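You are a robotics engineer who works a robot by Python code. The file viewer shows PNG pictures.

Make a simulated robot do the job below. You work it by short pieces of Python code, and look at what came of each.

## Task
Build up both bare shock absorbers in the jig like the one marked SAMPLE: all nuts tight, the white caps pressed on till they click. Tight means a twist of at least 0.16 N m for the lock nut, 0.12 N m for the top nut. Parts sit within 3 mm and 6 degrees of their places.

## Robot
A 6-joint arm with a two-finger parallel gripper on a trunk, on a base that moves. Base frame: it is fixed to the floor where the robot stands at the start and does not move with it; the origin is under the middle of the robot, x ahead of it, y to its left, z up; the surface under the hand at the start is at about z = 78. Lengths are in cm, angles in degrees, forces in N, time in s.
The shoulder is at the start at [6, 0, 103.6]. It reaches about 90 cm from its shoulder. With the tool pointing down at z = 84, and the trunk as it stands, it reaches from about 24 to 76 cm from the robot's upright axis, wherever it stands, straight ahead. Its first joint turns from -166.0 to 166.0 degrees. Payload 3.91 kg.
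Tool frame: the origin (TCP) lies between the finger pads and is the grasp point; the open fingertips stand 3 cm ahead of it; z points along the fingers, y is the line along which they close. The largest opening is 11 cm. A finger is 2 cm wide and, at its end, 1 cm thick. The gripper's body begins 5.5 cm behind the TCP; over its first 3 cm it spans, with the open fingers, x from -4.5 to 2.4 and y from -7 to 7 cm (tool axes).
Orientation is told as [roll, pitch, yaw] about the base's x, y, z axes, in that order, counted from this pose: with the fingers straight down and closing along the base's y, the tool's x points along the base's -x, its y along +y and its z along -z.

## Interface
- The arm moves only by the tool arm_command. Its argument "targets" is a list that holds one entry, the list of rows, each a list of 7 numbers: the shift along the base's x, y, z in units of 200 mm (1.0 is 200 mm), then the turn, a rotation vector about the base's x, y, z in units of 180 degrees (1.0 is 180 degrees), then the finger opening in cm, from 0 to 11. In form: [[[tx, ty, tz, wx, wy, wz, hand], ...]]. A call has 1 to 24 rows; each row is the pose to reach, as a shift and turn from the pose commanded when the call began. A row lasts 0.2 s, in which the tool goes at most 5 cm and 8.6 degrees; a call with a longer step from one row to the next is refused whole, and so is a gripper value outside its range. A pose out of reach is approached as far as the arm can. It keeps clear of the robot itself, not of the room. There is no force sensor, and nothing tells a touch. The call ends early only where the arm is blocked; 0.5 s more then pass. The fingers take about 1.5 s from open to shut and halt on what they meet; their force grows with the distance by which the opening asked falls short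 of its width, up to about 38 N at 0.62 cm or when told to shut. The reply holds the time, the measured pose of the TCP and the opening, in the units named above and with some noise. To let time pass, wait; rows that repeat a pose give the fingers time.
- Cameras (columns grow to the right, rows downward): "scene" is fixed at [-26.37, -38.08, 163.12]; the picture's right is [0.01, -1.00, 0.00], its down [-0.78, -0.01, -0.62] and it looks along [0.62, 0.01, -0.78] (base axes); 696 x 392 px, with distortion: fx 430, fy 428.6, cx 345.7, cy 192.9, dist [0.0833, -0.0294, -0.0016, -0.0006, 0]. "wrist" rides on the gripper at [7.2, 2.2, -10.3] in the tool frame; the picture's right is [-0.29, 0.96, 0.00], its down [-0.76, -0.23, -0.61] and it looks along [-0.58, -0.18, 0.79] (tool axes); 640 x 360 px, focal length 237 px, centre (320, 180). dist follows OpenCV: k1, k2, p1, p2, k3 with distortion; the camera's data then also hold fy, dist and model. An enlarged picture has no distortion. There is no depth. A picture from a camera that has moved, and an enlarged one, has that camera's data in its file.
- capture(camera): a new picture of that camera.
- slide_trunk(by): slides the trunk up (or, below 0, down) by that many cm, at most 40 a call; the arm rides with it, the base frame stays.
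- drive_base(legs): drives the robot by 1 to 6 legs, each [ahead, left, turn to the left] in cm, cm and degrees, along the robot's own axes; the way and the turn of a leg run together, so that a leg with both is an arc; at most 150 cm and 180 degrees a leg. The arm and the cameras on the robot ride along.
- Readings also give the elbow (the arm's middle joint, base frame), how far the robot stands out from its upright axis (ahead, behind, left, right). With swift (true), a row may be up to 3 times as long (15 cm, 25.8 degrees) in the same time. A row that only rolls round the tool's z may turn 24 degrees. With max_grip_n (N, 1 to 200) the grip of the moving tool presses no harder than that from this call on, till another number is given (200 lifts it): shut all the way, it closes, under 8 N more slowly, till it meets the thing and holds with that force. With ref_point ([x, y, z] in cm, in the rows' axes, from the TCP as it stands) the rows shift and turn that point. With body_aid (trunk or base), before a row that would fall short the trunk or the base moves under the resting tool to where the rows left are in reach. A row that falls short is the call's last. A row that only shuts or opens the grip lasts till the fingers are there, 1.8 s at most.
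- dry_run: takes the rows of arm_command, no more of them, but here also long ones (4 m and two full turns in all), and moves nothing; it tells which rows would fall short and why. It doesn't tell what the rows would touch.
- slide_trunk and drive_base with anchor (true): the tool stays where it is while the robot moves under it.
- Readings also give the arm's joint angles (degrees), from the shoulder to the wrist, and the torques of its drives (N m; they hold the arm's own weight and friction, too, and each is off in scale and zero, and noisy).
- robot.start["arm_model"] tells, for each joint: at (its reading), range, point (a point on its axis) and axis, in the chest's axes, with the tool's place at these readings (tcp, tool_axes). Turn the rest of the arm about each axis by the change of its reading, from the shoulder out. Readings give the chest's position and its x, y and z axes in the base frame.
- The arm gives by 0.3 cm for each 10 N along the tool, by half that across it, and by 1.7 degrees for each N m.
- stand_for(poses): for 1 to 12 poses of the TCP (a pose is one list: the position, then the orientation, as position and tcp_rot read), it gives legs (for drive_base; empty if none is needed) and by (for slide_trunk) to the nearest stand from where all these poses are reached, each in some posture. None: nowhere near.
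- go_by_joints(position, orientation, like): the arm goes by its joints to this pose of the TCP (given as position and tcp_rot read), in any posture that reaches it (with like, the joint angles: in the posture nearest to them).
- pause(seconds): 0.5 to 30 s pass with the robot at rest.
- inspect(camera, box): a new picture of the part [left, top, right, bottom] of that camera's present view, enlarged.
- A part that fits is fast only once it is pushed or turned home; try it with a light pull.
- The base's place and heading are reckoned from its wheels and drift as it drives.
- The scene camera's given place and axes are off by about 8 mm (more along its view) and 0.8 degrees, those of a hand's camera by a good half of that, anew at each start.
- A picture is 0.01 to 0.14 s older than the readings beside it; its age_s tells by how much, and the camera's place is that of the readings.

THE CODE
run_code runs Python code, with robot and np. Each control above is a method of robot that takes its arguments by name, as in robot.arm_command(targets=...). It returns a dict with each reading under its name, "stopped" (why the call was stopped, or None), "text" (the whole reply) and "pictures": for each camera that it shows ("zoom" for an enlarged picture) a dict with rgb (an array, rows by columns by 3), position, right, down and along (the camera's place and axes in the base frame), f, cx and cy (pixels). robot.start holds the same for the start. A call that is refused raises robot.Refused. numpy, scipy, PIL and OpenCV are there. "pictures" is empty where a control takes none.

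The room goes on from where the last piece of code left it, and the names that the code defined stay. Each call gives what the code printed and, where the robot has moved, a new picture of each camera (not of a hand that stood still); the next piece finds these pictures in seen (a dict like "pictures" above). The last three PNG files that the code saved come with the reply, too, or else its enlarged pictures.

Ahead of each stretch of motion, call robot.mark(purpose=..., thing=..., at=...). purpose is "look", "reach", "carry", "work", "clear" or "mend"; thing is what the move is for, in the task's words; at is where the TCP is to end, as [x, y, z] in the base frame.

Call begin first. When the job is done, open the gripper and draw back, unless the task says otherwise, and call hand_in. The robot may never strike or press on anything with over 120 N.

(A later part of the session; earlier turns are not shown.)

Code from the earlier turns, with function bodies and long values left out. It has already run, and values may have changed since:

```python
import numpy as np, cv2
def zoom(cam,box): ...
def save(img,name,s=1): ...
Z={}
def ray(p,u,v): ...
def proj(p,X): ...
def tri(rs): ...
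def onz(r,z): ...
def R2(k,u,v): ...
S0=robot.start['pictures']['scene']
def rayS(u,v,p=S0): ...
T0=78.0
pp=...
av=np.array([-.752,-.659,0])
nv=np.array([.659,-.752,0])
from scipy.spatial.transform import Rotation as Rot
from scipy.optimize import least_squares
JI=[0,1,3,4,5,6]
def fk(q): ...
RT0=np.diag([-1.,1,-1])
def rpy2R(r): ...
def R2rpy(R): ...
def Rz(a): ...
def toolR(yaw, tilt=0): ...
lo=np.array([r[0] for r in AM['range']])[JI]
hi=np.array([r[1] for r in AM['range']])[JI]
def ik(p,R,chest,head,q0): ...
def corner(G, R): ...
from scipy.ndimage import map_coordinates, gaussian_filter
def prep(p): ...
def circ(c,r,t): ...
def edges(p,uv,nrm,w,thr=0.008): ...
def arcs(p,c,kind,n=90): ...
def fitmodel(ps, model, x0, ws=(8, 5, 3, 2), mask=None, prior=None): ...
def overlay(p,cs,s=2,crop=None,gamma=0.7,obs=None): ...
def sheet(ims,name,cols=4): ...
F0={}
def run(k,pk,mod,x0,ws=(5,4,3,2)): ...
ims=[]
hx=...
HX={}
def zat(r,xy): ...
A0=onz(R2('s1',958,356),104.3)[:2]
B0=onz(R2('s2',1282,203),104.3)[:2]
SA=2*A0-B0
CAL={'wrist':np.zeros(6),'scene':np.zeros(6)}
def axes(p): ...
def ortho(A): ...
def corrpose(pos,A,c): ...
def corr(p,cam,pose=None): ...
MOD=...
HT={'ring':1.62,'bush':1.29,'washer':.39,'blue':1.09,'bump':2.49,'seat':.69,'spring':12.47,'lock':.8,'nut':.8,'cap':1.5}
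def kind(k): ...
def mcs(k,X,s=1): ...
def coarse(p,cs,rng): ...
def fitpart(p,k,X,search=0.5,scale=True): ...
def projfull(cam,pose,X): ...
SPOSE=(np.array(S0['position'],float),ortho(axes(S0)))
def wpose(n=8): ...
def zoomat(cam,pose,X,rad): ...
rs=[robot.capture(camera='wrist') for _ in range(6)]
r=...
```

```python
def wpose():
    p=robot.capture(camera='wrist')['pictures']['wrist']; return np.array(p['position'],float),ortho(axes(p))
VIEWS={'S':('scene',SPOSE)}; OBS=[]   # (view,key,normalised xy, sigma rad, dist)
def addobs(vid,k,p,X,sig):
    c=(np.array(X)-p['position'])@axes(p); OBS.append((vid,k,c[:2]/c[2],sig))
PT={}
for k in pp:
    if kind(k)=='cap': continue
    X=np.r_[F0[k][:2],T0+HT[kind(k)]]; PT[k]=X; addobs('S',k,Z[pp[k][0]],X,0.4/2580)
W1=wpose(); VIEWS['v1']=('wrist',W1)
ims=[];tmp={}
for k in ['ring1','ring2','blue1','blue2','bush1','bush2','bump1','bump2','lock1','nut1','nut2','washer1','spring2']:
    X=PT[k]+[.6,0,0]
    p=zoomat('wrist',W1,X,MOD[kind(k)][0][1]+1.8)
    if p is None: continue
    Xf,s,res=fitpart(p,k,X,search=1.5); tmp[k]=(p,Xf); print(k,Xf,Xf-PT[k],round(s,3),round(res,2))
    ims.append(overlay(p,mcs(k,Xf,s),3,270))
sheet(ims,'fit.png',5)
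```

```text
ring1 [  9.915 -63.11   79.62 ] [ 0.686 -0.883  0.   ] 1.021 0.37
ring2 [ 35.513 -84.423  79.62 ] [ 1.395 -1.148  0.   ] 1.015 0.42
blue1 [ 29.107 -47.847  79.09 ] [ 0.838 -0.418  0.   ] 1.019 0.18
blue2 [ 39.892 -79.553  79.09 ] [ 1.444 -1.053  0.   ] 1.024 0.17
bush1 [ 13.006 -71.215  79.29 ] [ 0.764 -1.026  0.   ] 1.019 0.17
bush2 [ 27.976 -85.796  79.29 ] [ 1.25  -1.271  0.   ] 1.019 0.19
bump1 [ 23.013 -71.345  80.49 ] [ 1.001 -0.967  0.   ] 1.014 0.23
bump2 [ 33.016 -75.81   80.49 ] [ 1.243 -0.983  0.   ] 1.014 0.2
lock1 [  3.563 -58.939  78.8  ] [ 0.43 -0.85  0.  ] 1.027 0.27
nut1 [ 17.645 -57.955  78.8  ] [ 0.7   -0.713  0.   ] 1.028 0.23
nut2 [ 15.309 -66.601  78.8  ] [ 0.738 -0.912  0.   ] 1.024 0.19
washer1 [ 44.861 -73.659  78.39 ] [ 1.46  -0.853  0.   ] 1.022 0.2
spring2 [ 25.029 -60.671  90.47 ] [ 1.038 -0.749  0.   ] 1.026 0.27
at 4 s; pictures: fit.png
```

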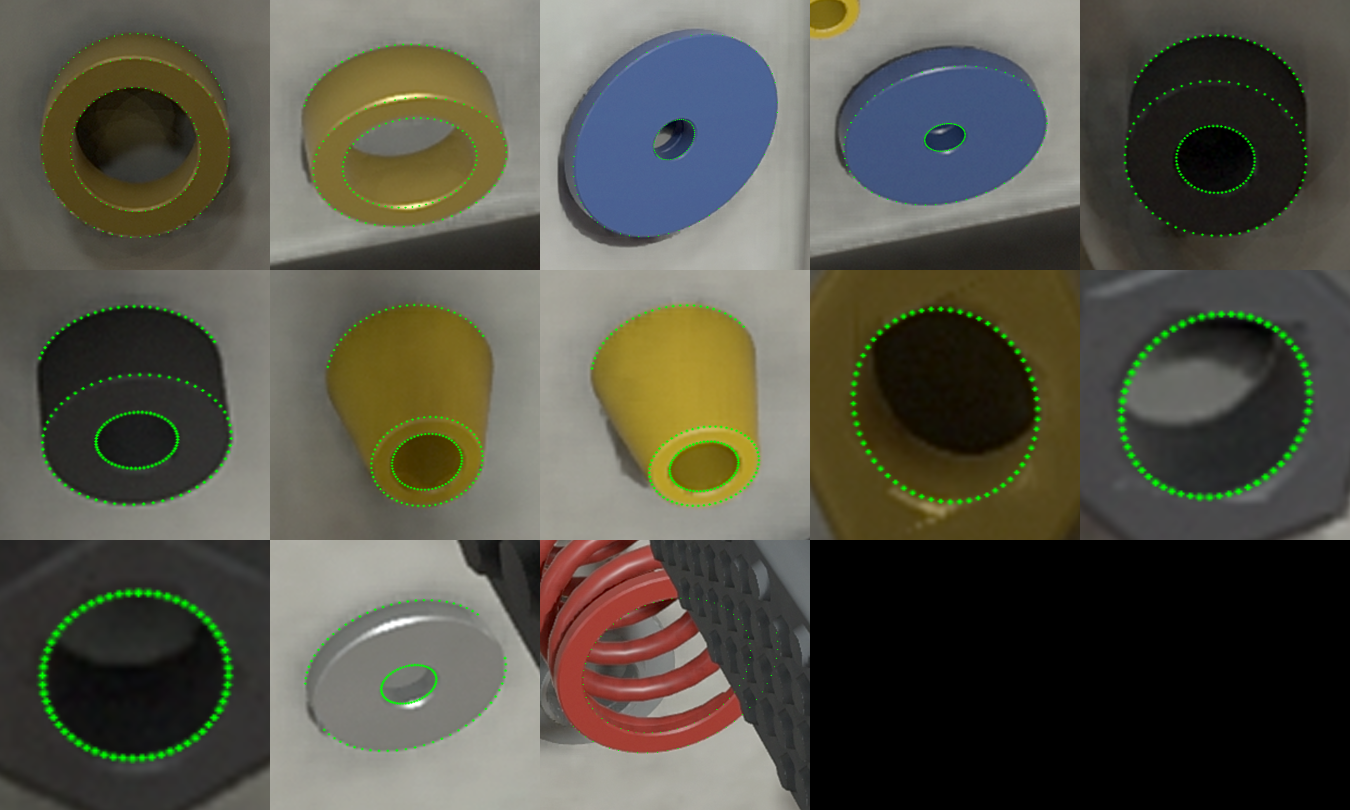

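```python
for k,(p,Xf) in tmp.items(): addobs('v1',k,p,Xf,(0.5 if k!='spring2' else 1.5)/1422)
W0=(np.array(Z['w1']['position'],float),ortho(axes(Z['w1']))); VIEWS['v0']=('wrist',W0)
def addpx(vid,k,p,u,v,sig): OBS.append((vid,k,np.array([(u-p['cx'])/p['f'],(v-p['cy'])/p['f']]),sig/p['f']))
addpx('v0','tipA',Z['w7'],263,289,1); addpx('S','tipA',Z['s1'],958/2,356/2,.7); addpx('S','tipB',Z['s2'],1282/2,203/2,.7)
addpx('v0','bodyA',Z['w1'],602/2,285/2,1.5); addpx('S','bodyA',Z['s2'],915/2,356/2,1.5)
addpx('v0','bodyB',Z['w2'],780/2,283/2,2); addpx('S','bodyB',Z['s3'],778/2,250/2,1.5)
addpx('v0','washer1',Z['w3'],128,212.5,1); addpx('v0','blue1',Z['w2'],337/2,14,1.5)
PT.update(tipA=np.array([46,-24.8,104.3]),bodyA=np.array([46,-24.8,91]),tipB=np.array([36.4,-33.1,104.3]),bodyB=np.array([36.4,-33.1,91]))
# nominal mount from the start pose
RM=RT0.T@W0[1]; TM=np.array([7.2,2.2,-10.3]); print('mount',RM, RT0.T@(W0[0]-np.array(robot.start['position'])))
FING=[((1,-5.5,3),Z['wf1'],(343,26)),((-1,-5.5,3),Z['wf1'],(384,90)),((1,5.5,3),Z['wf2'],(131,32))]
for X,p,uv in FING:
    c=(np.array(X)-TM)@RM; print(X,p['cx']+p['f']*c[0]/c[2],p['cy']+p['f']*c[1]/c[2],uv)
G=dict(ztray=78.5,ztip=104.5,zbody=91.2); VOFF={}
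def BA(fing=0.15,verbose=True,vs=(0.03,0.06)):
    keys=sorted({o[1] for o in OBS}); vids=[v for v in VIEWS if v!='S' and any(o[0]==v for o in OBS)]
    def root(k): return 'rod'+k[-1] if k[-1] in 'AB' else k
    roots=sorted({root(k) for k in keys}); ri={k:i for i,k in enumerate(roots)}; vi={v:i for i,v in enumerate(vids)}
    x0=np.r_[CAL['wrist'],CAL['scene'],G['ztray'],G['ztip'],G['zbody'],np.zeros(4),np.concatenate([PT['tip'+k[-1] if k.startswith('rod') else k][:2] for k in roots]),np.concatenate([VOFF.get(v,np.zeros(6)) for v in vids])]
    n0=19; n1=n0+2*len(roots)
    def pt(x,k):
        i=ri[root(k)]; xy=x[n0+2*i:n0+2*i+2]
        if kind(k)=='tip': return np.r_[xy,x[13]]
        if kind(k)=='body': return np.r_[xy+x[17:19]*(x[14]-x[13]),x[14]]
        return np.r_[xy,x[12]+HT[kind(k)]+x[15]*(xy[0]-25)+x[16]*(xy[1]+65)]
    def f(x):
        poses={'S':corrpose(*SPOSE,x[6:12])}; pr=[x[:6]/[.4,.4,.4,.45,.45,.45],x[6:12]/[1,1,1.5,1,1,1],x[15:19]/0.001]
        for v,i in vi.items():
            o=x[n1+6*i:n1+6*i+6]; pos,A=corrpose(*VIEWS[v][1],x[:6])
            poses[v]=(pos+o[:3],Rot.from_rotvec(np.radians(o[3:])).as_matrix()@A)
            pr.append(o/([.6,.6,vs[0],vs[1],vs[1],.6] if v=='v0' else [vs[0]]*3+[vs[1]]*3))
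        P={k:pt(x,k) for k in keys}; r=[]
        for v,k,xy,s in OBS:
            pos,A=poses[v]; c=(P[k]-pos)@A; r.append((c[:2]/c[2]-xy)/s)
        pos,A=corrpose(TM,RM,x[:6])
        for X,p,uv in FING:
            c=(np.array(X)-pos)@A; pr.append((c[:2]/c[2]-[(uv[0]-p['cx'])/p['f'],(uv[1]-p['cy'])/p['f']])*c[2]/fing)
        return np.concatenate(r+pr)
    s=least_squares(f,x0,loss='soft_l1',f_scale=2); x=s.x
    CAL['wrist']=x[:6].copy();CAL['scene']=x[6:12].copy(); G.update(ztray=x[12],ztip=x[13],zbody=x[14],slope=x[15:17].copy(),lean=x[17:19].copy())
    for k in keys: PT[k]=pt(x,k)
    for v,i in vi.items(): VOFF[v]=x[n1+6*i:n1+6*i+6].copy()
    sd=np.sqrt(np.diag(np.linalg.pinv(s.jac.T@s.jac)))
    if verbose:
        print('wrist',x[:6],'+-',sd[:6]);print('scene',x[6:12],'+-',sd[6:12]);print(G,sd[12:15])
        rr=s.fun[:2*len(OBS)].reshape(-1,2); print('rms',np.sqrt((rr**2).mean()).round(2),'worst',[(OBS[i][0],OBS[i][1],rr[i].round(1).tolist()) for i in np.argsort(-np.abs(rr).max(1))[:4]],'fing',s.fun[-6:]*fing)
        print({v:VOFF[v].round(2).tolist() for v in vids[-6:]}); print('A',PT['tipA'],sd[n0+2*ri['rodA']:][:2],'B',PT['tipB'],sd[n0+2*ri['rodB']:][:2])
BA()
for k in PT: print(k,PT[k])
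```

```text
mount [[-0.29  -0.76  -0.581]
 [ 0.957 -0.231 -0.176]
 [ 0.    -0.607  0.794]] [  7.38   2.13 -10.35]
(1, -5.5, 3) 364.9567217343394 -12.769369658621557 (343, 26)
(-1, -5.5, 3) 407.47765947387416 57.10378357605571 (384, 90)
(1, 5.5, 3) 144.28742484649345 -5.624741117475054 (131, 32)
wrist [ 0.368 -0.758  0.241  0.122  0.057 -0.025] +- [0.1   0.095 0.211 0.123 0.205 0.257]
scene [-0.063 -0.347 -0.132  0.033 -0.196 -0.535] +- [0.289 0.207 0.55  0.101 0.237 0.261]
{'ztray': np.float64(77.88889537376353), 'ztip': np.float64(104.20605221475407), 'zbody': np.float64(90.86565916131381), 'slope': array([-0.,  0.]), 'lean': array([-0.,  0.])} [0.494 0.277 0.39 ]
rms 0.49 worst [('v1', 'ring1', [-2.2, -0.6]), ('S', 'ring1', [-0.1, -2.2]), ('v1', 'lock1', [0.9, 0.1]), ('v1', 'blue2', [0.3, -0.8])] fing [ 0.001 -0.07   0.084  0.03  -0.026 -0.046]
{'v1': [-0.0, -0.0, 0.0, -0.02, 0.0, 0.0], 'v0': [0.22, 0.16, -0.0, 0.01, 0.01, -0.26]}
A [ 45.894 -24.04  104.206] [0.48  0.331] B [ 36.377 -32.361 104.206] [0.373 0.251]
spring1 [ 36.541 -58.967  90.36 ]
spring2 [ 24.793 -59.765  90.36 ]
seat1 [ 46.669 -65.869  78.578]
seat2 [ 30.671 -66.443  78.578]
washer1 [ 44.45  -72.589  78.276]
washer2 [ 39.354 -64.458  78.279]
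blue1 [ 28.911 -47.162  78.984]
blue2 [ 39.533 -78.379  78.975]
ring1 [  9.949 -62.242  79.51 ]
ring2 [ 35.226 -83.219  79.504]
bump1 [ 22.89  -70.332  80.377]
bump2 [ 32.762 -74.723  80.376]
lock1 [  3.727 -58.129  78.691]
lock2 [ 29.858 -78.379  78.685]
nut1 [ 17.618 -57.147  78.691]
nut2 [ 15.321 -65.674  78.689]
bush1 [ 13.039 -70.229  79.178]
bush2 [ 27.794 -84.556  79.173]
tipA [ 45.894 -24.04  104.206]
bodyA [ 45.897 -24.042  90.866]
tipB [ 36.377 -32.361 104.206]
bodyB [ 36.38  -32.363  90.866]
at 4 s; pictures: none, as the robot has not moved
```

```python
HEAD=-49.3; CHEST=np.array([-13.88,-12.17,103.45]); LAST=r if 'joint angles' in r else None
QJ=np.array([15.8,17,0,80.9,0,82,-15.8])
def toolpose(W=None):
    pos,A=W if W is not None else wpose(); R=A@RM.T; return pos-R@TM,R
p_,R_=toolpose(W1); print(p_,R2rpy(R_))
CMD=dict(p=p_.copy(),yaw=R2rpy(R_)[2],tilt=0.,g=11.)
def box(x,y,z,st=.8):
    g=[np.linspace(a,b,max(2,int(np.ceil(abs(b-a)/st))+1)) for a,b in (x,y,z)]
    P=np.stack(np.meshgrid(*g,indexing='ij'),-1); m=np.ones(P.shape[:3],bool); m[1:-1,1:-1,1:-1]=False; return P[m]
th=np.linspace(0,2*np.pi,24,endpoint=False)
def cyl(r,z0,z1,c=(0,0),st=1.): return np.concatenate([np.stack([c[0]+r*np.cos(th),c[1]+r*np.sin(th),0*th+z],-1) for z in np.linspace(z0,z1,int(abs(z1-z0)/st)+2)])
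HB={'body':np.r_[box((-4.5,2.4),(-7,7),(-8.5,-5.5)),box((-4.5,3.2),(-6.5,6.5),(-11.5,-8.5))],'wrist':cyl(5,-11.5,-25.5),
    'cam':TM+box((-1.6,1.6),(-1.6,1.6),(-2.8,0.3))@RM.T}
def hand(g):
    f=np.r_[box((-1,1),(g/2,g/2+1),(0,3),.5),box((-1,1),(g/2,g/2+1.8),(-5.5,0),.5)]
    return dict(HB,fing=np.r_[f,f*[1,-1,1]])
RAD={'ring':2.17,'bush':1.3,'washer':1.61,'blue':2.81,'bump':1.4,'seat':2.82,'spring':2.6,'lock':1.1,'nut':.87,'cap':.8}
for k in ('cap1','cap2'): PT[k]=np.r_[F0[k][:2]+(PT['nut1'][:2]-F0['nut1'][:2] if k=='cap1' else PT['lock2'][:2]-F0['lock2'][:2]),G['ztray']+1.5]
ONTRAY=set(pp); STACK={'A':[],'B':[]}
def obstacles(skip=()):
    O=[(k,PT[k][:2],RAD[kind(k)],G['ztray']+HT[kind(k)]+(.45 if kind(k)=='seat' else 0)) for k in ONTRAY if k not in skip]
    S=2*PT['tipA'][:2]-PT['tipB'][:2]
    O+=[('sample',S,2.9,99.3),('sampletop',S,1.7,105.5)]
    for s in 'AB':
        if s in skip: continue
        xy=PT['tip'+s][:2]; O+=[('rod'+s,xy,.5,G['ztip']+.1),('body'+s,xy,1.4,G['zbody']),('flange'+s,xy,2.2,83.5)]+[('stack'+s,xy,r,z) for r,z in STACK[s]]
    return O
def clearance(p,R,g,O,held=None,heldskip=()):
    out={}
    H=hand(g)
    if held is not None: H['held']=held
    for n,P in H.items():
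        W=P@R.T+p
        for k,xy,r,zt in O:
            if n=='held' and k[-1] in heldskip: continue
            if np.hypot(*(xy-p[:2]))>32: continue
            dr=np.hypot(W[:,0]-xy[0],W[:,1]-xy[1])-r; dz=W[:,2]-zt
            out[n,k]=np.where((dr>0)&(dz>0),np.hypot(dr,dz),np.maximum(dr,dz)).min()
        out[n,'tray']=W[:,2].min()-G['ztray']
        nn=W@nv; out[n,'wall']=94-nn.max(); out[n,'shelf']=np.maximum(76-nn,108-W[:,2]).min()
    return out
def wp(p,yaw,tilt,g=None,v=22.,blend=3.): return dict(p=np.array(p,float),yaw=yaw,tilt=tilt,g=g,v=v,blend=blend)
def plan(ws,wmax=40.,acc=45.):
    pts=[np.r_[CMD['p'],CMD['yaw'],CMD['tilt'],CMD['g']]]
    for w in ws: pts.append(np.r_[w['p'],w['yaw'],w['tilt'],pts[-1][5] if w['g'] is None else w['g']])
    sc=np.array([1,1,1,.5,.5,0.]); L=[max(np.linalg.norm((b-a)*sc),1e-6) for a,b in zip(pts,pts[1:])]
    D=[pts[0]];V=[ws[0]['v']]
    for i,w in enumerate(ws):
        a=D[-1];b=pts[i+1]; last=i==len(ws)-1
        bl=0 if last else min(w['blend'],.5*L[i],.5*L[i+1])
        e=b+(pts[i]-b)*bl/L[i]
        for t in np.linspace(0,1,int(np.linalg.norm((e-a)*sc)/.1)+3)[1:]: D.append(a+(e-a)*t);V.append(w['v'])
        if bl>0:
            c=b+(pts[i+2]-b)*bl/L[i+1]
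            for t in np.linspace(0,1,int(bl*20)+3)[1:]: D.append((1-t)**2*e+2*t*(1-t)*b+t*t*c);V.append(w['v']*(1-t)+ws[i+1]['v']*t)
    D=np.array(D);V=np.array(V); d=np.diff(D,axis=0); dp=np.linalg.norm(d[:,:3],axis=1); da=np.hypot(d[:,3],d[:,4])
    ds=np.maximum(np.maximum(dp,da*.55),1e-7); vm=ds/np.maximum(np.maximum(dp/V[1:],da/wmax),1e-9)
    v=np.r_[vm,0.]; v[0]=0
    for i in range(1,len(v)): v[i]=min(v[i],np.sqrt(v[i-1]**2+2*acc*ds[i-1]))
    for i in range(len(v)-2,-1,-1): v[i]=min(v[i],np.sqrt(v[i+1]**2+2*acc*.6*ds[i]))
    T=np.r_[0,np.cumsum(2*ds/np.maximum(v[:-1]+v[1:],1e-3))]; n=max(1,int(np.ceil(T[-1]/.2)))
    ts=np.linspace(0,T[-1],n+1)[1:]
    return np.stack([np.interp(ts,T,D[:,j]) for j in range(6)],1)
def check(P,skip=(),held=None,heldskip=(),show=4):
    q=QJ.copy();O=obstacles(skip);best={};Q=[q];emax=0
    for x in P:
        R=toolR(x[3],x[4]); q,e=ik(x[:3],R,CHEST,HEAD,q); Q.append(q); emax=max(emax,e)
        for k,v in clearance(x[:3],R,x[5],O,held,heldskip).items(): best[k]=min(best.get(k,99),v)
    Q=np.array(Q); ok=(Q[:,JI]>lo+1).all() and (Q[:,JI]<hi-1).all() and emax<.05
    print(len(P),'rows; ik ok',ok,'q end',Q[-1].round(0),'min j4',Q[:,3].min().round(0),'min j6',Q[:,5].min().round(0),'j7',Q[:,6].min().round(0),Q[:,6].max().round(0),'max dq',np.abs(np.diff(Q,axis=0)).max().round(0))
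    print('  clear:',[(k,round(v,1)) for k,v in sorted(best.items(),key=lambda a:a[1])[:show]])
    return ok,best
def torows(P):
    R0=toolR(CMD['yaw'],CMD['tilt'])
    return [[*map(float,(x[:3]-CMD['p'])/20),*map(float,Rot.from_matrix(toolR(x[3],x[4])@R0.T).as_rotvec()/np.pi),float(np.clip(x[5],0,11))] for x in P]
def go(P,quiet=False,**kw):
    global LAST,QJ,CHEST,WP,TP,TR
    P=np.atleast_2d(P); nch=int(np.ceil(len(P)/24))
    for C in np.array_split(P,nch):
        r=robot.arm_command(targets=[torows(C)],**kw); LAST=r; QJ=np.array(r['joint angles']); CHEST=np.array(r['chest position'])
        CMD.update(p=C[-1,:3].copy(),yaw=C[-1,3],tilt=C[-1,4],g=C[-1,5])
        if r['stopped']: print('STOPPED',r['text']); break
    WP=wpose(); TP,TR=toolpose(WP)
    if not quiet: print('t',r['t'],'tcp',TP,'err',TP-CMD['p'],'rot err',np.degrees(Rot.from_matrix(TR@toolR(CMD['yaw'],CMD['tilt']).T).as_rotvec()).round(2),'open',r['opening'],'q',r['joint angles'],'tq',r['joint torques'],'chest z',CHEST[2])
    if r['stopped']: raise RuntimeError('stopped')
    return r
def Y(dirn,fam): return HEAD+dirn+(-180 if fam=='ccw' else 180)
def tcp_for(Gp,yaw,tilt,loc=(-1,0,3)): return np.array(Gp,float)-toolR(yaw,tilt)@np.array(loc,float)
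TL=48
y=Y(70,'ccw'); g1=np.r_[PT['ring1'][:2],G['ztray']+.2]
Pa=plan([wp(tcp_for(g1+[0,0,4],y,TL),y,TL,6.4)]); check(Pa,skip=['ring1']); print(Pa[[len(Pa)//2,-1]])
print(robot.dry_run(targets=[torows(Pa)])['text'])
```

```text
[  6.957 -53.558 111.076] [  0.01    0.105 -49.296]
19 rows; ik ok True q end [36. 60.  0. 75. 49. 71. 46.] min j4 70.0 min j6 71.0 j7 -16.0 47.0 max dq 6.0
  clear: [(('fing', 'tray'), np.float64(4.2)), (('fing', 'bush1'), np.float64(4.2)), (('fing', 'nut2'), np.float64(4.6)), (('fing', 'lock1'), np.float64(5.0))]
[[   7.814  -58.722   96.405 -110.809   26.841    8.428]
 [   8.49   -62.794   84.839 -159.3     48.       6.4  ]]
every row is in reach
at 4 s; pictures: scene, wrist
```

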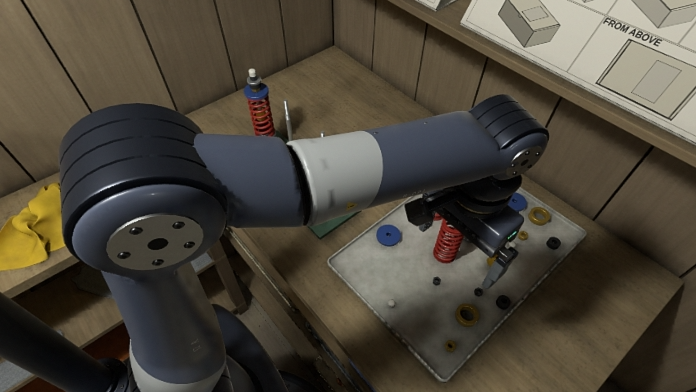

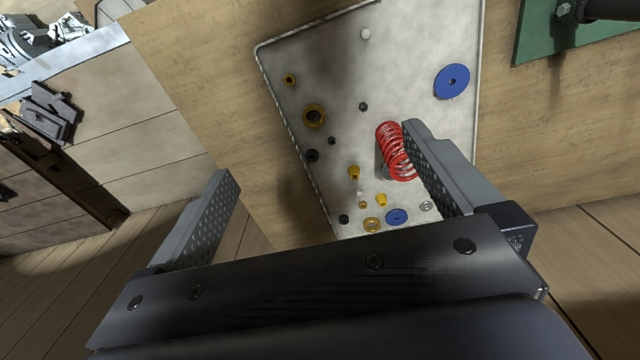

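```python
def survey(vid,keys,search=0.8,name='fit.png',sig=.5,add=True,cam='wrist'):
    pose=wpose() if cam=='wrist' else SPOSE; ims=[];out={}
    for k in keys:
        p=zoomat(cam,pose,PT[k],MOD[kind(k)][0][1]+search+.4)
        if p is None: continue
        Xf,s,res=fitpart(p,k,PT[k],search=search); out[k]=(p,Xf,s,res); print(' ',k,Xf-PT[k],round(s,3),round(res,2))
        im=overlay(p,mcs(k,Xf,s),3,220); cv2.putText(im,k,(3,14),0,.5,(255,255,255),1); ims.append(im)
    if ims and name: sheet(ims,name,min(6,len(ims)))
    SV[vid]=(pose,out); return out
SV={}
def accept(vid,keys=None,drop=(),sig=.5):
    pose,out=SV[vid]; VIEWS[vid]=('wrist',pose)
    for k,(p,Xf,s,res) in out.items():
        if (keys is None or k in keys) and k not in drop:
            d=(Xf-p['position'])@p['along']; addobs(vid,k,p,Xf,np.hypot(sig/p['f'],0.012/d))
ALL=lambda:[k for k in sorted(ONTRAY) if kind(k)!='cap']
robot.mark(purpose='reach',thing='gold ring',at=[float(v) for v in tcp_for(g1,y,TL)])
m=Pa[9]; go(plan([wp(m[:3],m[3],m[4],m[5])]))
save(LAST['pictures']['wrist']['rgb'],'mid.png')
survey('v2',ALL(),name='fit2.png')
go(plan([wp(Pa[-1,:3],y,TL,6.4)]))
survey('v3',ALL(),name='fit3.png');
```

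```text
t 7.6 tcp [  7.706 -58.705  96.452] err [-0.108  0.017  0.047] rot err [-0.14  0.03 -0.05] open 8.52 q [24.5, 44.4, 0.0, 70.4, 15.7, 87.1, 33.2] tq [-0.26, -18.19, 0.46, -5.22, 0.28, 0.52, -0.05] chest z 103.49
Traceback (most recent call last):
  File "code19", line 20, in <module>
    save(LAST['pictures']['wrist']['rgb'],'mid.png')
         ~~~~~~~~~~~~~~~~^^^^^^^^^
KeyError: 'wrist'
at 8 s; pictures: scene, wrist
```

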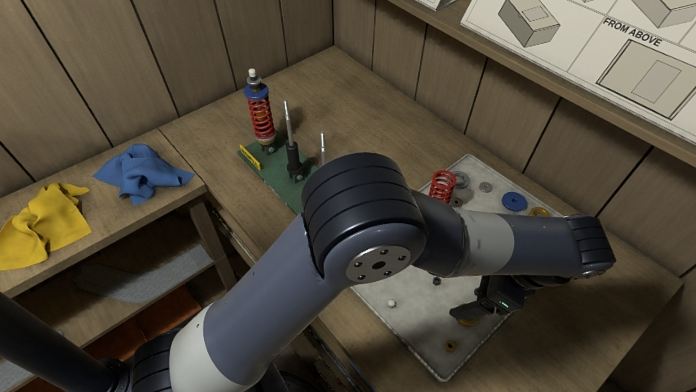

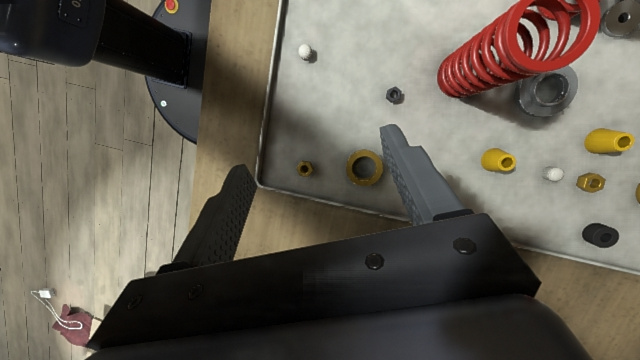

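```python
survey('v2',['ring1','lock1','nut1','bump1','bump2','lock2','bush2','seat2','washer2'],name='fit2.png');
```

```text
ring1 [-0.118  0.261  0.   ] 1.009 0.53
  lock1 [-0.27   0.293  0.   ] 1.044 0.41
  nut1 [-0.194  0.334  0.   ] 1.017 0.18
  bump1 [-0.133  0.313  0.   ] 1.007 0.23
  bump2 [-0.155  0.358  0.   ] 1.007 0.24
  lock2 [-0.134  0.319  0.   ] 1.003 0.34
  bush2 [-0.128  0.342  0.   ] 1.009 0.17
  seat2 [-0.161  0.34   0.   ] 1.0 0.26
  washer2 [-0.197  0.364  0.   ] 1.006 0.2
at 8 s; pictures: fit2.png
```

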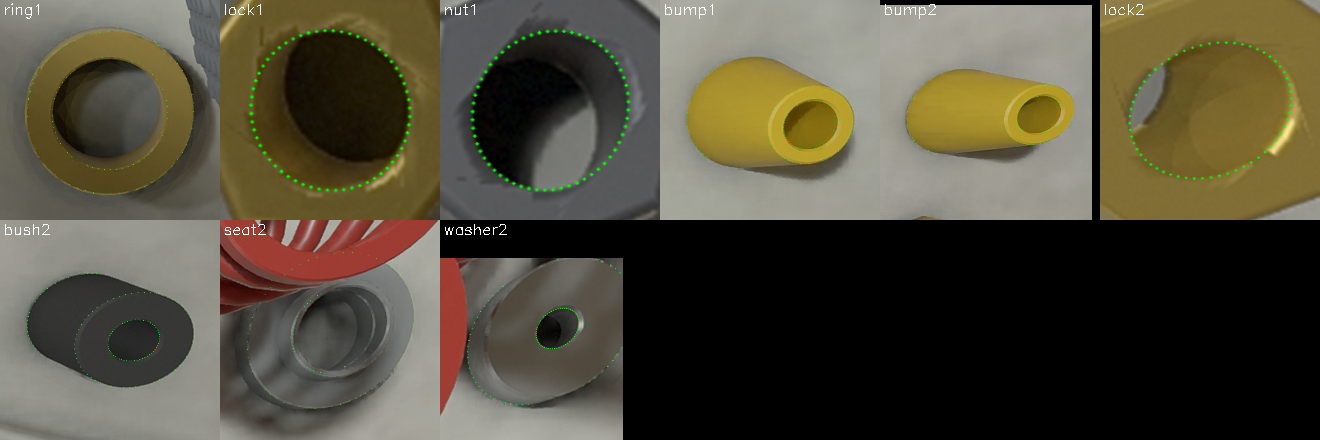

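```python
accept('v2'); BA()
g1=np.r_[PT['ring1'][:2],G['ztray']+.2]
go(plan([wp(tcp_for(g1+[0,0,4],y,TL),y,TL,6.4)]))
survey('v3',['ring1','lock1','nut1','nut2','bump1','bump2','lock2','bush1','bush2','seat2','washer2','blue1'],name='fit3.png');
```

```text
wrist [ 0.339 -0.746  0.102  0.185  0.335 -0.315] +- [0.076 0.077 0.13  0.101 0.135 0.21 ]
scene [ 0.198 -0.303  0.341  0.031 -0.484 -0.845] +- [0.201 0.17  0.279 0.084 0.141 0.222]
{'ztray': np.float64(78.50512002377852), 'ztip': np.float64(104.53027633547228), 'zbody': np.float64(91.34970348824018), 'slope': array([-0.   ,  0.001]), 'lean': array([-0.,  0.])} [0.16  0.142 0.164]
rms 0.68 worst [('S', 'ring1', [-0.0, -4.5]), ('v2', 'ring1', [-2.9, 0.5]), ('S', 'lock1', [0.2, 1.4]), ('v2', 'lock1', [1.3, -0.6])] fing [ 0.003 -0.09   0.066  0.004 -0.102  0.02 ]
{'v1': [-0.0, 0.0, 0.01, -0.03, 0.01, 0.03], 'v0': [-0.41, 0.01, -0.0, -0.01, 0.01, -0.23], 'v2': [0.0, -0.0, -0.01, -0.01, -0.03, -0.03]}
A [ 45.177 -23.912 104.53 ] [0.26  0.186] B [ 35.833 -32.2   104.53 ] [0.201 0.148]
t 10.2 tcp [  8.446 -62.537  85.641] err [-0.064 -0.089  0.186] rot err [0.04 0.25 0.11] open 6.38 q [35.7, 58.6, 0.0, 76.1, 49.0, 70.9, 46.5] tq [-0.67, -19.52, 0.41, -3.98, 0.58, 0.65, -0.03] chest z 103.49
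  ring1 [ 0.013 -0.092  0.   ] 1.003 0.27
  lock1 [-0.009  0.044  0.   ] 1.002 0.32
  nut1 [0.067 0.035 0.   ] 0.998 0.19
  nut2 [ 0.057 -0.007  0.   ] 1.005 0.2
  bump1 [ 0.071 -0.067  0.   ] 0.996 0.28
  bush1 [ 0.045 -0.065  0.   ] 0.998 0.22
at 10 s; pictures: scene, wrist, fit3.png
```

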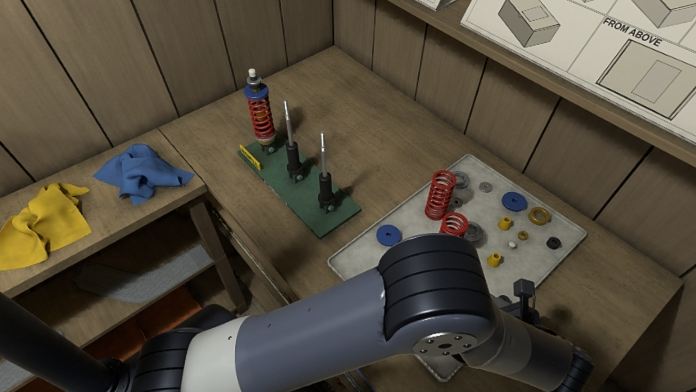

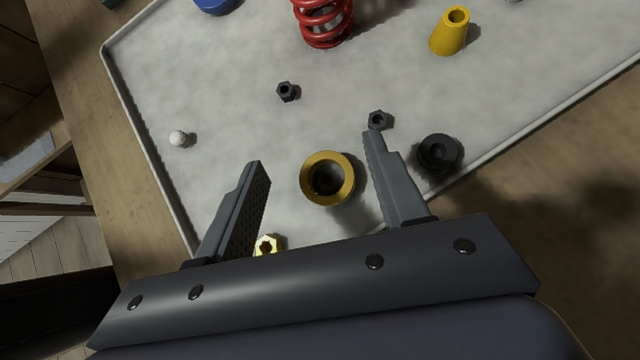

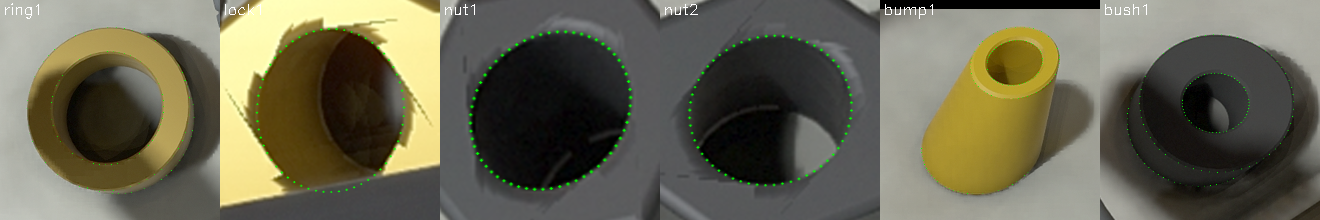

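```python
accept('v3',drop=['lock1'])
OBS[:]=[o for o in OBS if not(o[0]=='S' and kind(o[1]) in('ring','bush','blue','bump','washer','lock','nut'))]
for k in pp:
    if kind(k) in('ring','bush','blue','bump','washer','lock','nut'):
        p=corr(Z[pp[k][0]],'scene',SPOSE); Xf,s,res=fitpart(p,k,PT[k],search=.3); addobs('S',k,p,Xf,.5/2580); print(k,round(s,3),end='; ')
print(); BA(fing=0.3)
f1=zoom('wrist',[215,140,322,200]); f2=zoom('wrist',[330,115,437,175])
def tool2px(p,X):
    pos,A=corrpose(TM,RM,CAL['wrist']); c=(np.array(X,float)-pos)@A; return np.array([p['cx']+p['f']*c[0]/c[2],p['cy']+p['f']*c[1]/c[2]])
def showfing(p,sy,g,s=2):
    im=cv2.resize(((p['rgb']/255.)**.6*255).astype(np.uint8),None,fx=s,fy=s,interpolation=cv2.INTER_CUBIC)
    pts=np.array([tool2px(p,(x,sy*g/2,z)) for x,z in((1,0),(1,3),(-1,3),(-1,0))])*s
    cv2.polylines(im,[pts.round().astype(np.int32)],False,(0,255,0),1,cv2.LINE_AA); return im
save(showfing(f1,-1,6.4),'f1.png');save(showfing(f2,1,6.4),'f2.png')
```

```text
washer1 0.997; washer2 0.994; blue1 0.994; blue2 0.996; ring1 0.998; ring2 0.995; bump1 0.994; bump2 0.994; lock1 0.995; lock2 0.994; nut1 0.992; nut2 0.998; bush1 0.995; bush2 0.997; 
wrist [ 0.211 -0.689  0.041  0.153  0.46  -0.466] +- [0.089 0.079 0.154 0.102 0.107 0.175]
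scene [ 0.335 -0.243  0.347  0.026 -0.574 -1.003] +- [0.181 0.169 0.223 0.087 0.119 0.193]
{'ztray': np.float64(78.71858432824884), 'ztip': np.float64(104.67423000946198), 'zbody': np.float64(91.5371673786349), 'slope': array([-0.   ,  0.001]), 'lean': array([-0.,  0.])} [0.167 0.169 0.183]
rms 0.65 worst [('v3', 'ring1', [-2.9, -1.1]), ('S', 'ring1', [0.4, -2.7]), ('v2', 'ring1', [-2.0, 1.3]), ('v3', 'nut2', [1.4, 0.6])] fing [ 0.118 -0.168  0.173 -0.078 -0.019 -0.014]
{'v1': [-0.01, 0.01, 0.01, -0.02, 0.02, 0.02], 'v0': [-0.75, 0.06, -0.0, -0.01, 0.01, -0.23], 'v2': [0.0, -0.01, 0.0, -0.01, -0.01, -0.02], 'v3': [0.01, 0.01, -0.01, -0.02, 0.0, -0.01]}
A [ 44.845 -23.906 104.674] [0.203 0.152] B [ 35.565 -32.194 104.674] [0.162 0.124]
at 10 s; pictures: f1.png, f2.png
```

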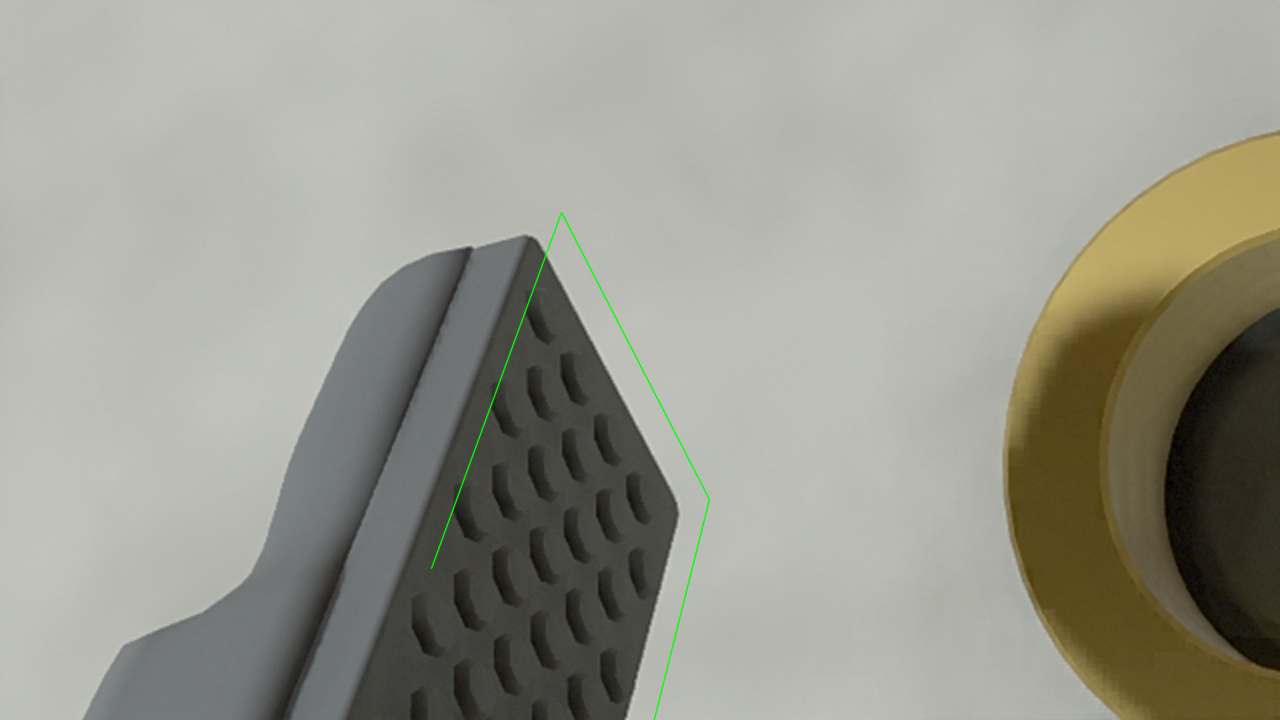

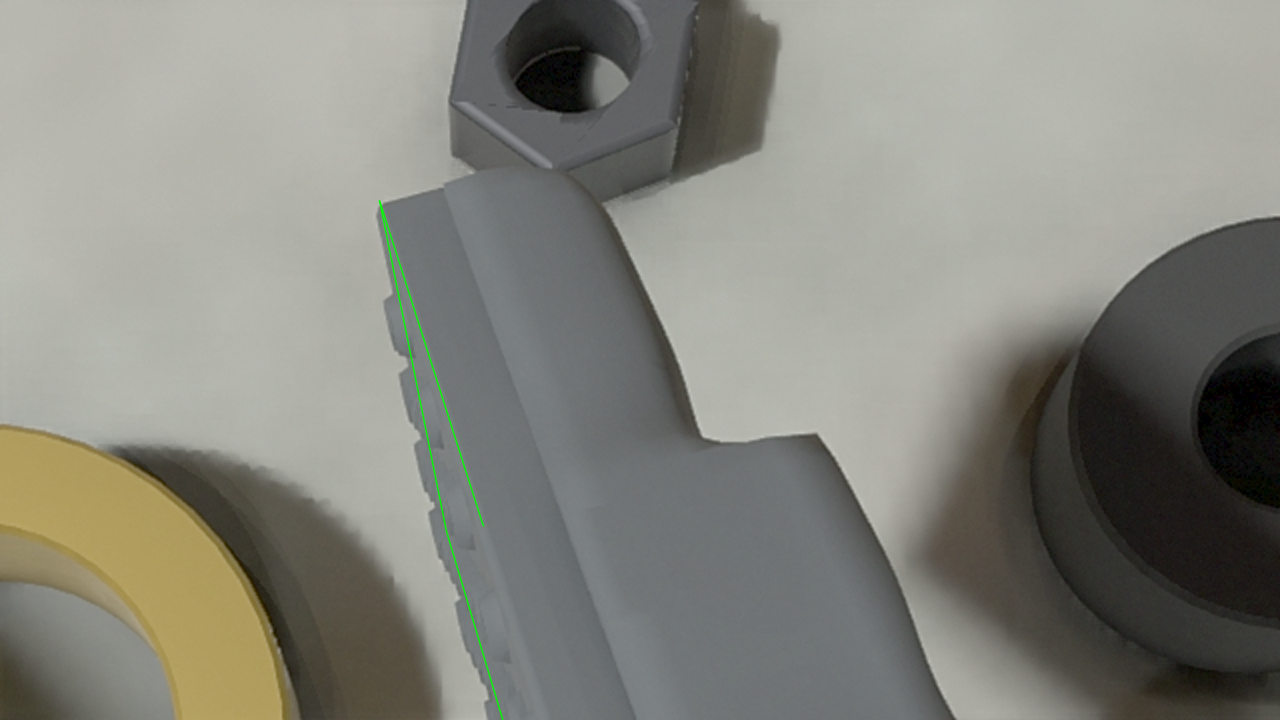

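```python
e=.07
FING=[((1,-5.5-e,3),Z['wf1'],(342.5,24.5)),((-1,-5.5-e,3),Z['wf1'],(384.5,90)),((1,5.5+e,3),Z['wf2'],(130.5,31.5)),
      ((1,-3.2-e,3),f1,(532/2,232/2)),((-1,-3.2-e,3),f1,(681/2,508/2)),((1,3.2+e,3),f2,(379/2,203/2))]
OBSr=[o for o in OBS if o[1]=='ring1']
OBS[:]=[o for o in OBS if not(o[1]=='ring1' and o[0]!='v3')]
BA(fing=0.06)
for v,k,xy,s in OBSr:
    pos,A=corrpose(*VIEWS[v][1],CAL[VIEWS[v][0]]); print(v,onz((pos,A@np.r_[xy,1]),PT['ring1'][2]))
```

```text
wrist [ 0.301 -0.741  0.1    0.147  0.387 -0.375] +- [0.035 0.037 0.064 0.089 0.092 0.149]
scene [ 0.231 -0.242  0.433  0.047 -0.486 -0.924] +- [0.162 0.155 0.159 0.085 0.109 0.16 ]
{'ztray': np.float64(78.62968457292067), 'ztip': np.float64(104.59464043883477), 'zbody': np.float64(91.45525421419377), 'slope': array([-0.001,  0.001]), 'lean': array([-0.,  0.])} [0.07  0.086 0.107]
rms 0.38 worst [('v3', 'bump1', [-0.7, -1.1]), ('v2', 'bump1', [-0.1, 0.9]), ('v1', 'bush1', [-0.3, 0.9]), ('v1', 'ring2', [-0.3, 0.9])] fing [ 0.005 -0.038  0.015  0.017  0.005  0.003]
{'v1': [-0.0, -0.0, 0.01, -0.04, 0.01, 0.01], 'v0': [-0.61, -0.06, 0.0, -0.02, 0.02, -0.2], 'v2': [0.01, -0.01, 0.01, -0.02, -0.04, -0.04], 'v3': [-0.0, 0.01, -0.02, -0.01, -0.0, 0.02]}
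A [ 44.986 -23.957 104.595] [0.166 0.13 ] B [ 35.687 -32.231 104.595] [0.127 0.105]
v1 [  9.961 -61.854  80.261]
v2 [  9.981 -61.899  80.261]
v3 [  9.946 -61.998  80.261]
S [  9.897 -61.904  80.261]
at 10 s; pictures: none, as the robot has not moved
```

```python
LOC=np.array([-1.,0,3])
def tip(loc=None): return TP+TR@(LOC if loc is None else np.array(loc,float))
def err(loc=None):
    l=LOC if loc is None else np.array(loc,float); return tip(l)-(CMD['p']+toolR(CMD['yaw'],CMD['tilt'])@l)
def at(Gp,loc=None,bias=(0,0,0),yaw=None,tilt=None,**kw):
    yaw=CMD['yaw'] if yaw is None else yaw; tilt=CMD['tilt'] if tilt is None else tilt
    return wp(tcp_for(np.array(Gp,float)-bias,yaw,tilt,LOC if loc is None else loc),yaw,tilt,**kw)
def grip(g,n=None):
    kw={} if n is None else dict(max_grip_n=n)
    return go([np.r_[CMD['p'],CMD['yaw'],CMD['tilt'],g]],**kw)
def mark(purpose,thing,p): robot.mark(purpose=purpose,thing=thing,at=[round(float(v),1) for v in p])
def wpic(X,rad): return zoomat('wrist',WP,X,rad)
g1=np.r_[PT['ring1'][:2],G['ztray']+.25]
w=at(g1,bias=err(),v=8); mark('reach','gold ring',w['p']); go(plan([w])); print('corner',tip(),tip()-g1)
survey('v4',['ring1'],search=.4,name=None)
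grip(0,15)
survey('v5',['ring1'],search=.4,name='fit.png');
```

```text
t 11.5 tcp [  8.517 -62.562  81.502] err [-0.039 -0.106  0.051] rot err [0.01 0.2  0.12] open 6.38 q [35.7, 63.6, 0.0, 75.0, 50.1, 68.3, 43.3] tq [0.17, -19.61, 0.44, -3.97, 0.48, 0.75, 0.03] chest z 103.49
corner [  9.966 -62.007  78.746] [ 0.028 -0.018 -0.133]
  ring1 [ 0.055 -0.095  0.   ] 0.986 0.29
t 13.2 tcp [  8.466 -62.549  81.41 ] err [-0.091 -0.092 -0.04 ] rot err [-0.03 -0.14  0.18] open 4.31 q [35.8, 63.7, 0.0, 74.9, 50.3, 68.5, 43.0] tq [-0.76, -19.81, 0.37, -3.39, 0.57, 0.33, -0.08] chest z 103.49
  ring1 [ 0.04  -0.016  0.   ] 0.974 0.61
at 13 s; pictures: scene, wrist, fit.png
```

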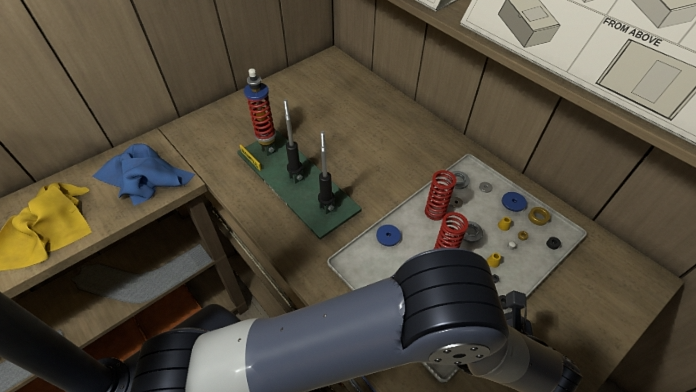

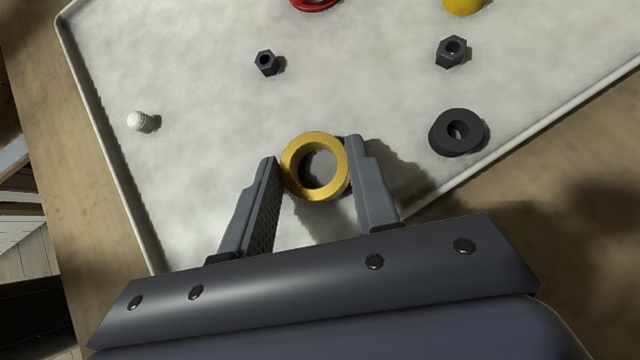

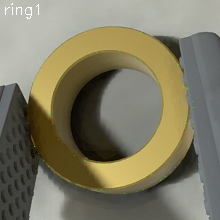

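```python
survey('v5b',['nut1','nut2','bush1'],search=.4,name=None)
for v in ('v4','v5'):
    p,Xf,s,res=SV[v][1]['ring1']; save(overlay(p,mcs('ring1',Xf,s),2),v+'.png'); print(p['position'],p['age_s'],p['f'],p['cx'],p['cy'])
print(LAST['text'])
```

```text
nut1 [-0.017 -0.084  0.   ] 0.983 0.17
  nut2 [ 0.097 -0.14   0.   ] 1.0 0.0
  bush1 [0.004 0.018 0.   ] 0.98 0.2
[  7.436 -65.844  93.703] 0.03 852.6 352.4 230.3
[  7.357 -65.783  93.608] 0.028 845.2 350.3 231.7
t: 13.2
position: [8.44, -62.49, 81.46]
tcp_rot: [0.3, 48.1, -159.0]
opening: 4.31
joint angles: [35.8, 63.7, 0.0, 74.9, 50.3, 68.5, 43.0]
joint torques: [-0.76, -19.81, 0.37, -3.39, 0.57, 0.33, -0.08]
elbow: [-7.34, -47.92, 122.59]
joints allow a turn about the tool's z of: [130.0, -210.0]
trunk travel left (down, up): [-47.6, 11.4]
robot x, y, heading: [-13.89, -12.24, -49.3]
stands out: [57.3, 29.6, 29.6, 36.1]
chest position: [-14.0, -12.36, 103.49]
chest axes: [[0.6516, -0.7586, -0.0008], [0.7586, 0.6516, 0.0003], [0.0002, -0.0008, 1.0]]
at 13 s; pictures: v4.png, v5.png
```

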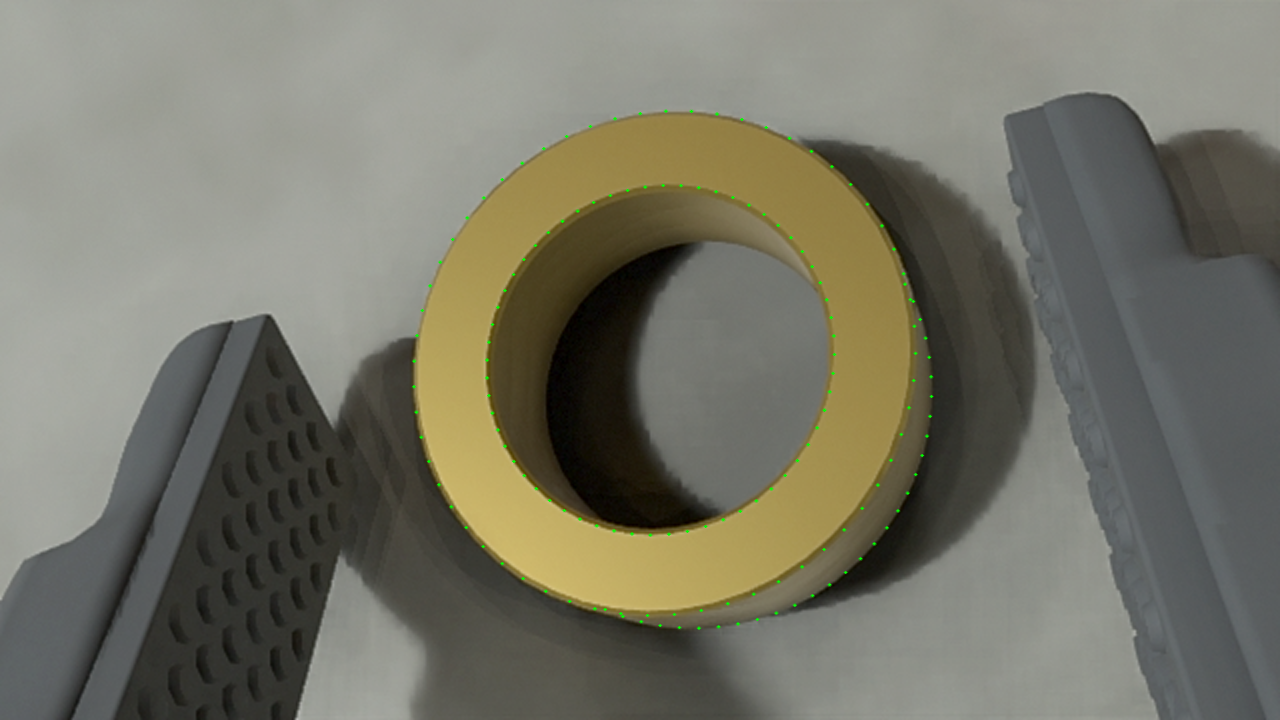

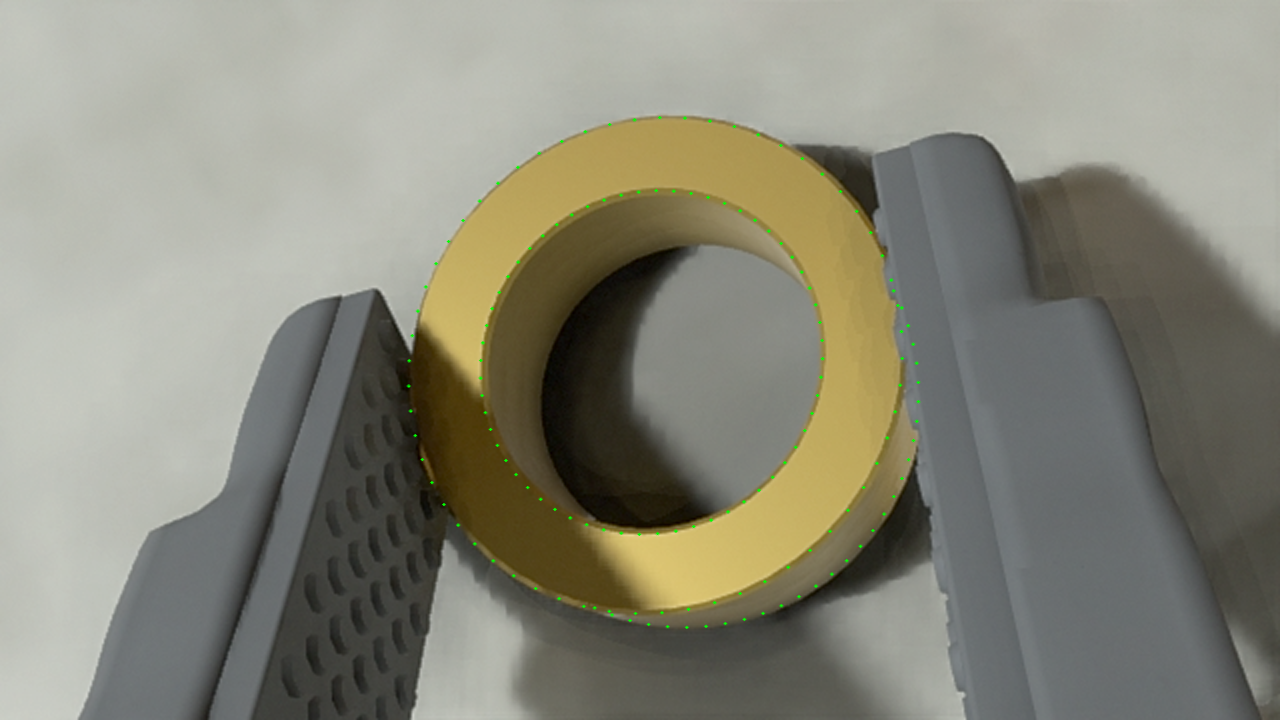

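```python
LOG=[]; OFF=np.array([-.075,-.07,.06])
def cmdpose(): return CMD['p']+OFF,toolR(CMD['yaw'],CMD['tilt'])
def rawpose():
    p=robot.capture(camera='wrist')['pictures']['wrist']; return np.array(p['position'],float),ortho(axes(p))
WR=0.35
def wpose():
    p,R=toolpose(rawpose()); pc,Rc=cmdpose()
    rv=Rot.from_matrix(R@Rc.T).as_rotvec()
    if not LOG or LOG[-1][0]!=LAST['t']: LOG.append((LAST['t'],CMD['p'].copy(),CMD['yaw'],CMD['tilt'],p-CMD['p'],np.degrees(rv)))
    w=WR if np.linalg.norm(p-pc)<.3 else 1.
    pb=pc+w*(p-pc); Rb=Rot.from_rotvec(w*rv).as_matrix()@Rc
    return pb+Rb@TM,Rb@RM
WP=wpose(); TP,TR=toolpose(WP)
survey('v5',['ring1','nut1','bush1'],search=.3,name=None); 
SZ=[]
def accept(vid,keys=None,drop=(),sig=.5):
    pose,out=SV[vid]; VIEWS[vid]=('wrist',pose)
    for k,(p,Xf,s,res) in out.items():
        if (keys is None or k in keys) and k not in drop:
            d=(Xf-p['position'])@p['along']; addobs(vid,k,p,Xf,np.hypot(sig/p['f'],0.012/d))
accept('v5',['nut1','bush1']); BA(fing=.06,vs=(.06,.15))
def inhand(p,Xf,s):
    X=p['position']+(Xf-p['position'])/s; return TR.T@(X-TP),X
survey('v5',['ring1','nut1','bush1'],search=.3,name=None)
p,Xf,s,_=SV['v5'][1]['ring1']; L,X=inhand(p,Xf,s); print('top centre in tool',L,X,'corner',tip())
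yB=Y(80,'ccw')
def heldpts(k,Ltop,tilt):
    R=toolR(0,tilt); return (cyl(RAD[kind(k)],-HT[kind(k)],0)@R)+Ltop
hov=np.r_[PT['tipB'][:2],G['ztip']+1.62+1.2]
ws=[at(X+[0,0,5],L,v=15),at(np.r_[(X[:2]*.7+hov[:2]*.3)+[-5,4],100],L,yaw=y+3,blend=12),at(hov+[0,0,1.5]+3*av,L,yaw=yB,blend=3),at(hov,L,yaw=yB,v=10)]
P=plan(ws); check(P,skip=['ring1'],held=heldpts('ring1',L,TL),show=6)
sv=dict(CMD); CMD.update(p=P[-1,:3],yaw=P[-1,3],tilt=P[-1,4],g=4.4); q=QJ; QJ=ik(P[-1,:3],toolR(yB,TL),CHEST,HEAD,QJ)[0]
check(plan([at(np.r_[hov[:2],85.2],L)]),skip=['ring1'],show=6); CMD.update(sv); QJ=q
```

```text
ring1 [ 0.069 -0.003  0.   ] 0.986 0.36
  nut1 [ 0.039 -0.055  0.   ] 0.986 0.18
  bush1 [0.02  0.007 0.   ] 0.984 0.19
wrist [ 0.318 -0.731  0.072  0.187  0.354 -0.314] +- [0.041 0.043 0.07  0.125 0.121 0.177]
scene [ 0.141 -0.251  0.315  0.093 -0.423 -0.85 ] +- [0.188 0.175 0.198 0.103 0.135 0.178]
{'ztray': np.float64(78.59921761083253), 'ztip': np.float64(104.58098173283263), 'zbody': np.float64(91.41925341777436), 'slope': array([-0.   ,  0.001]), 'lean': array([-0.,  0.])} [0.094 0.1   0.121]
rms 0.35 worst [('v3', 'bump1', [-0.5, -0.9]), ('v1', 'nut2', [0.9, -0.1]), ('v3', 'bush1', [-0.9, 0.4]), ('v1', 'ring2', [-0.3, 0.9])] fing [ 0.003 -0.031  0.014  0.022 -0.012  0.005]
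{'v1': [0.01, 0.01, 0.02, -0.09, -0.02, -0.01], 'v0': [-0.37, -0.0, -0.0, -0.08, 0.06, -0.22], 'v2': [0.01, -0.01, 0.01, -0.05, -0.08, -0.07], 'v3': [0.0, 0.01, -0.05, -0.07, -0.06, 0.0], 'v5': [-0.02, -0.01, 0.02, -0.03, 0.02, 0.09]}
A [ 45.195 -23.949 104.581] [0.202 0.161] B [ 35.845 -32.233 104.581] [0.153 0.128]
  ring1 [0.05  0.021 0.   ] 0.991 0.37
  nut1 [ 0.035 -0.009  0.   ] 0.99 0.18
  bush1 [0.01  0.014 0.   ] 0.988 0.18
top centre in tool [0.093 0.015 2.162] [ 10.042 -61.958  80.099] corner [  9.937 -61.982  78.726]
16 rows; ik ok True q end [-12.  21.   0.  93.  54.  59.  85.] min j4 75.0 min j6 59.0 j7 43.0 85.0 max dq 6.0
  clear: [(('held', 'tray'), np.float64(0.7)), (('fing', 'tray'), np.float64(1.0)), (('fing', 'rodB'), np.float64(1.3)), (('held', 'rodB'), np.float64(1.8)), (('held', 'nut2'), np.float64(3.2)), (('body', 'tray'), np.float64(4.0))]
9 rows; ik ok True q end [-12.  47.   0. 102.  81.  44.  44.] min j4 93.0 min j6 44.0 j7 44.0 85.0 max dq 8.0
  clear: [(('fing', 'flangeB'), np.float64(0.3)), (('fing', 'bodyB'), np.float64(0.8)), (('fing', 'rodB'), np.float64(1.7)), (('cam', 'rodB'), np.float64(2.3)), (('body', 'bodyB'), np.float64(2.8)), (('body', 'rodB'), np.float64(3.6))]
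at 13 s; pictures: 098_zoom.png, 099_zoom.png, 100_zoom.png
```

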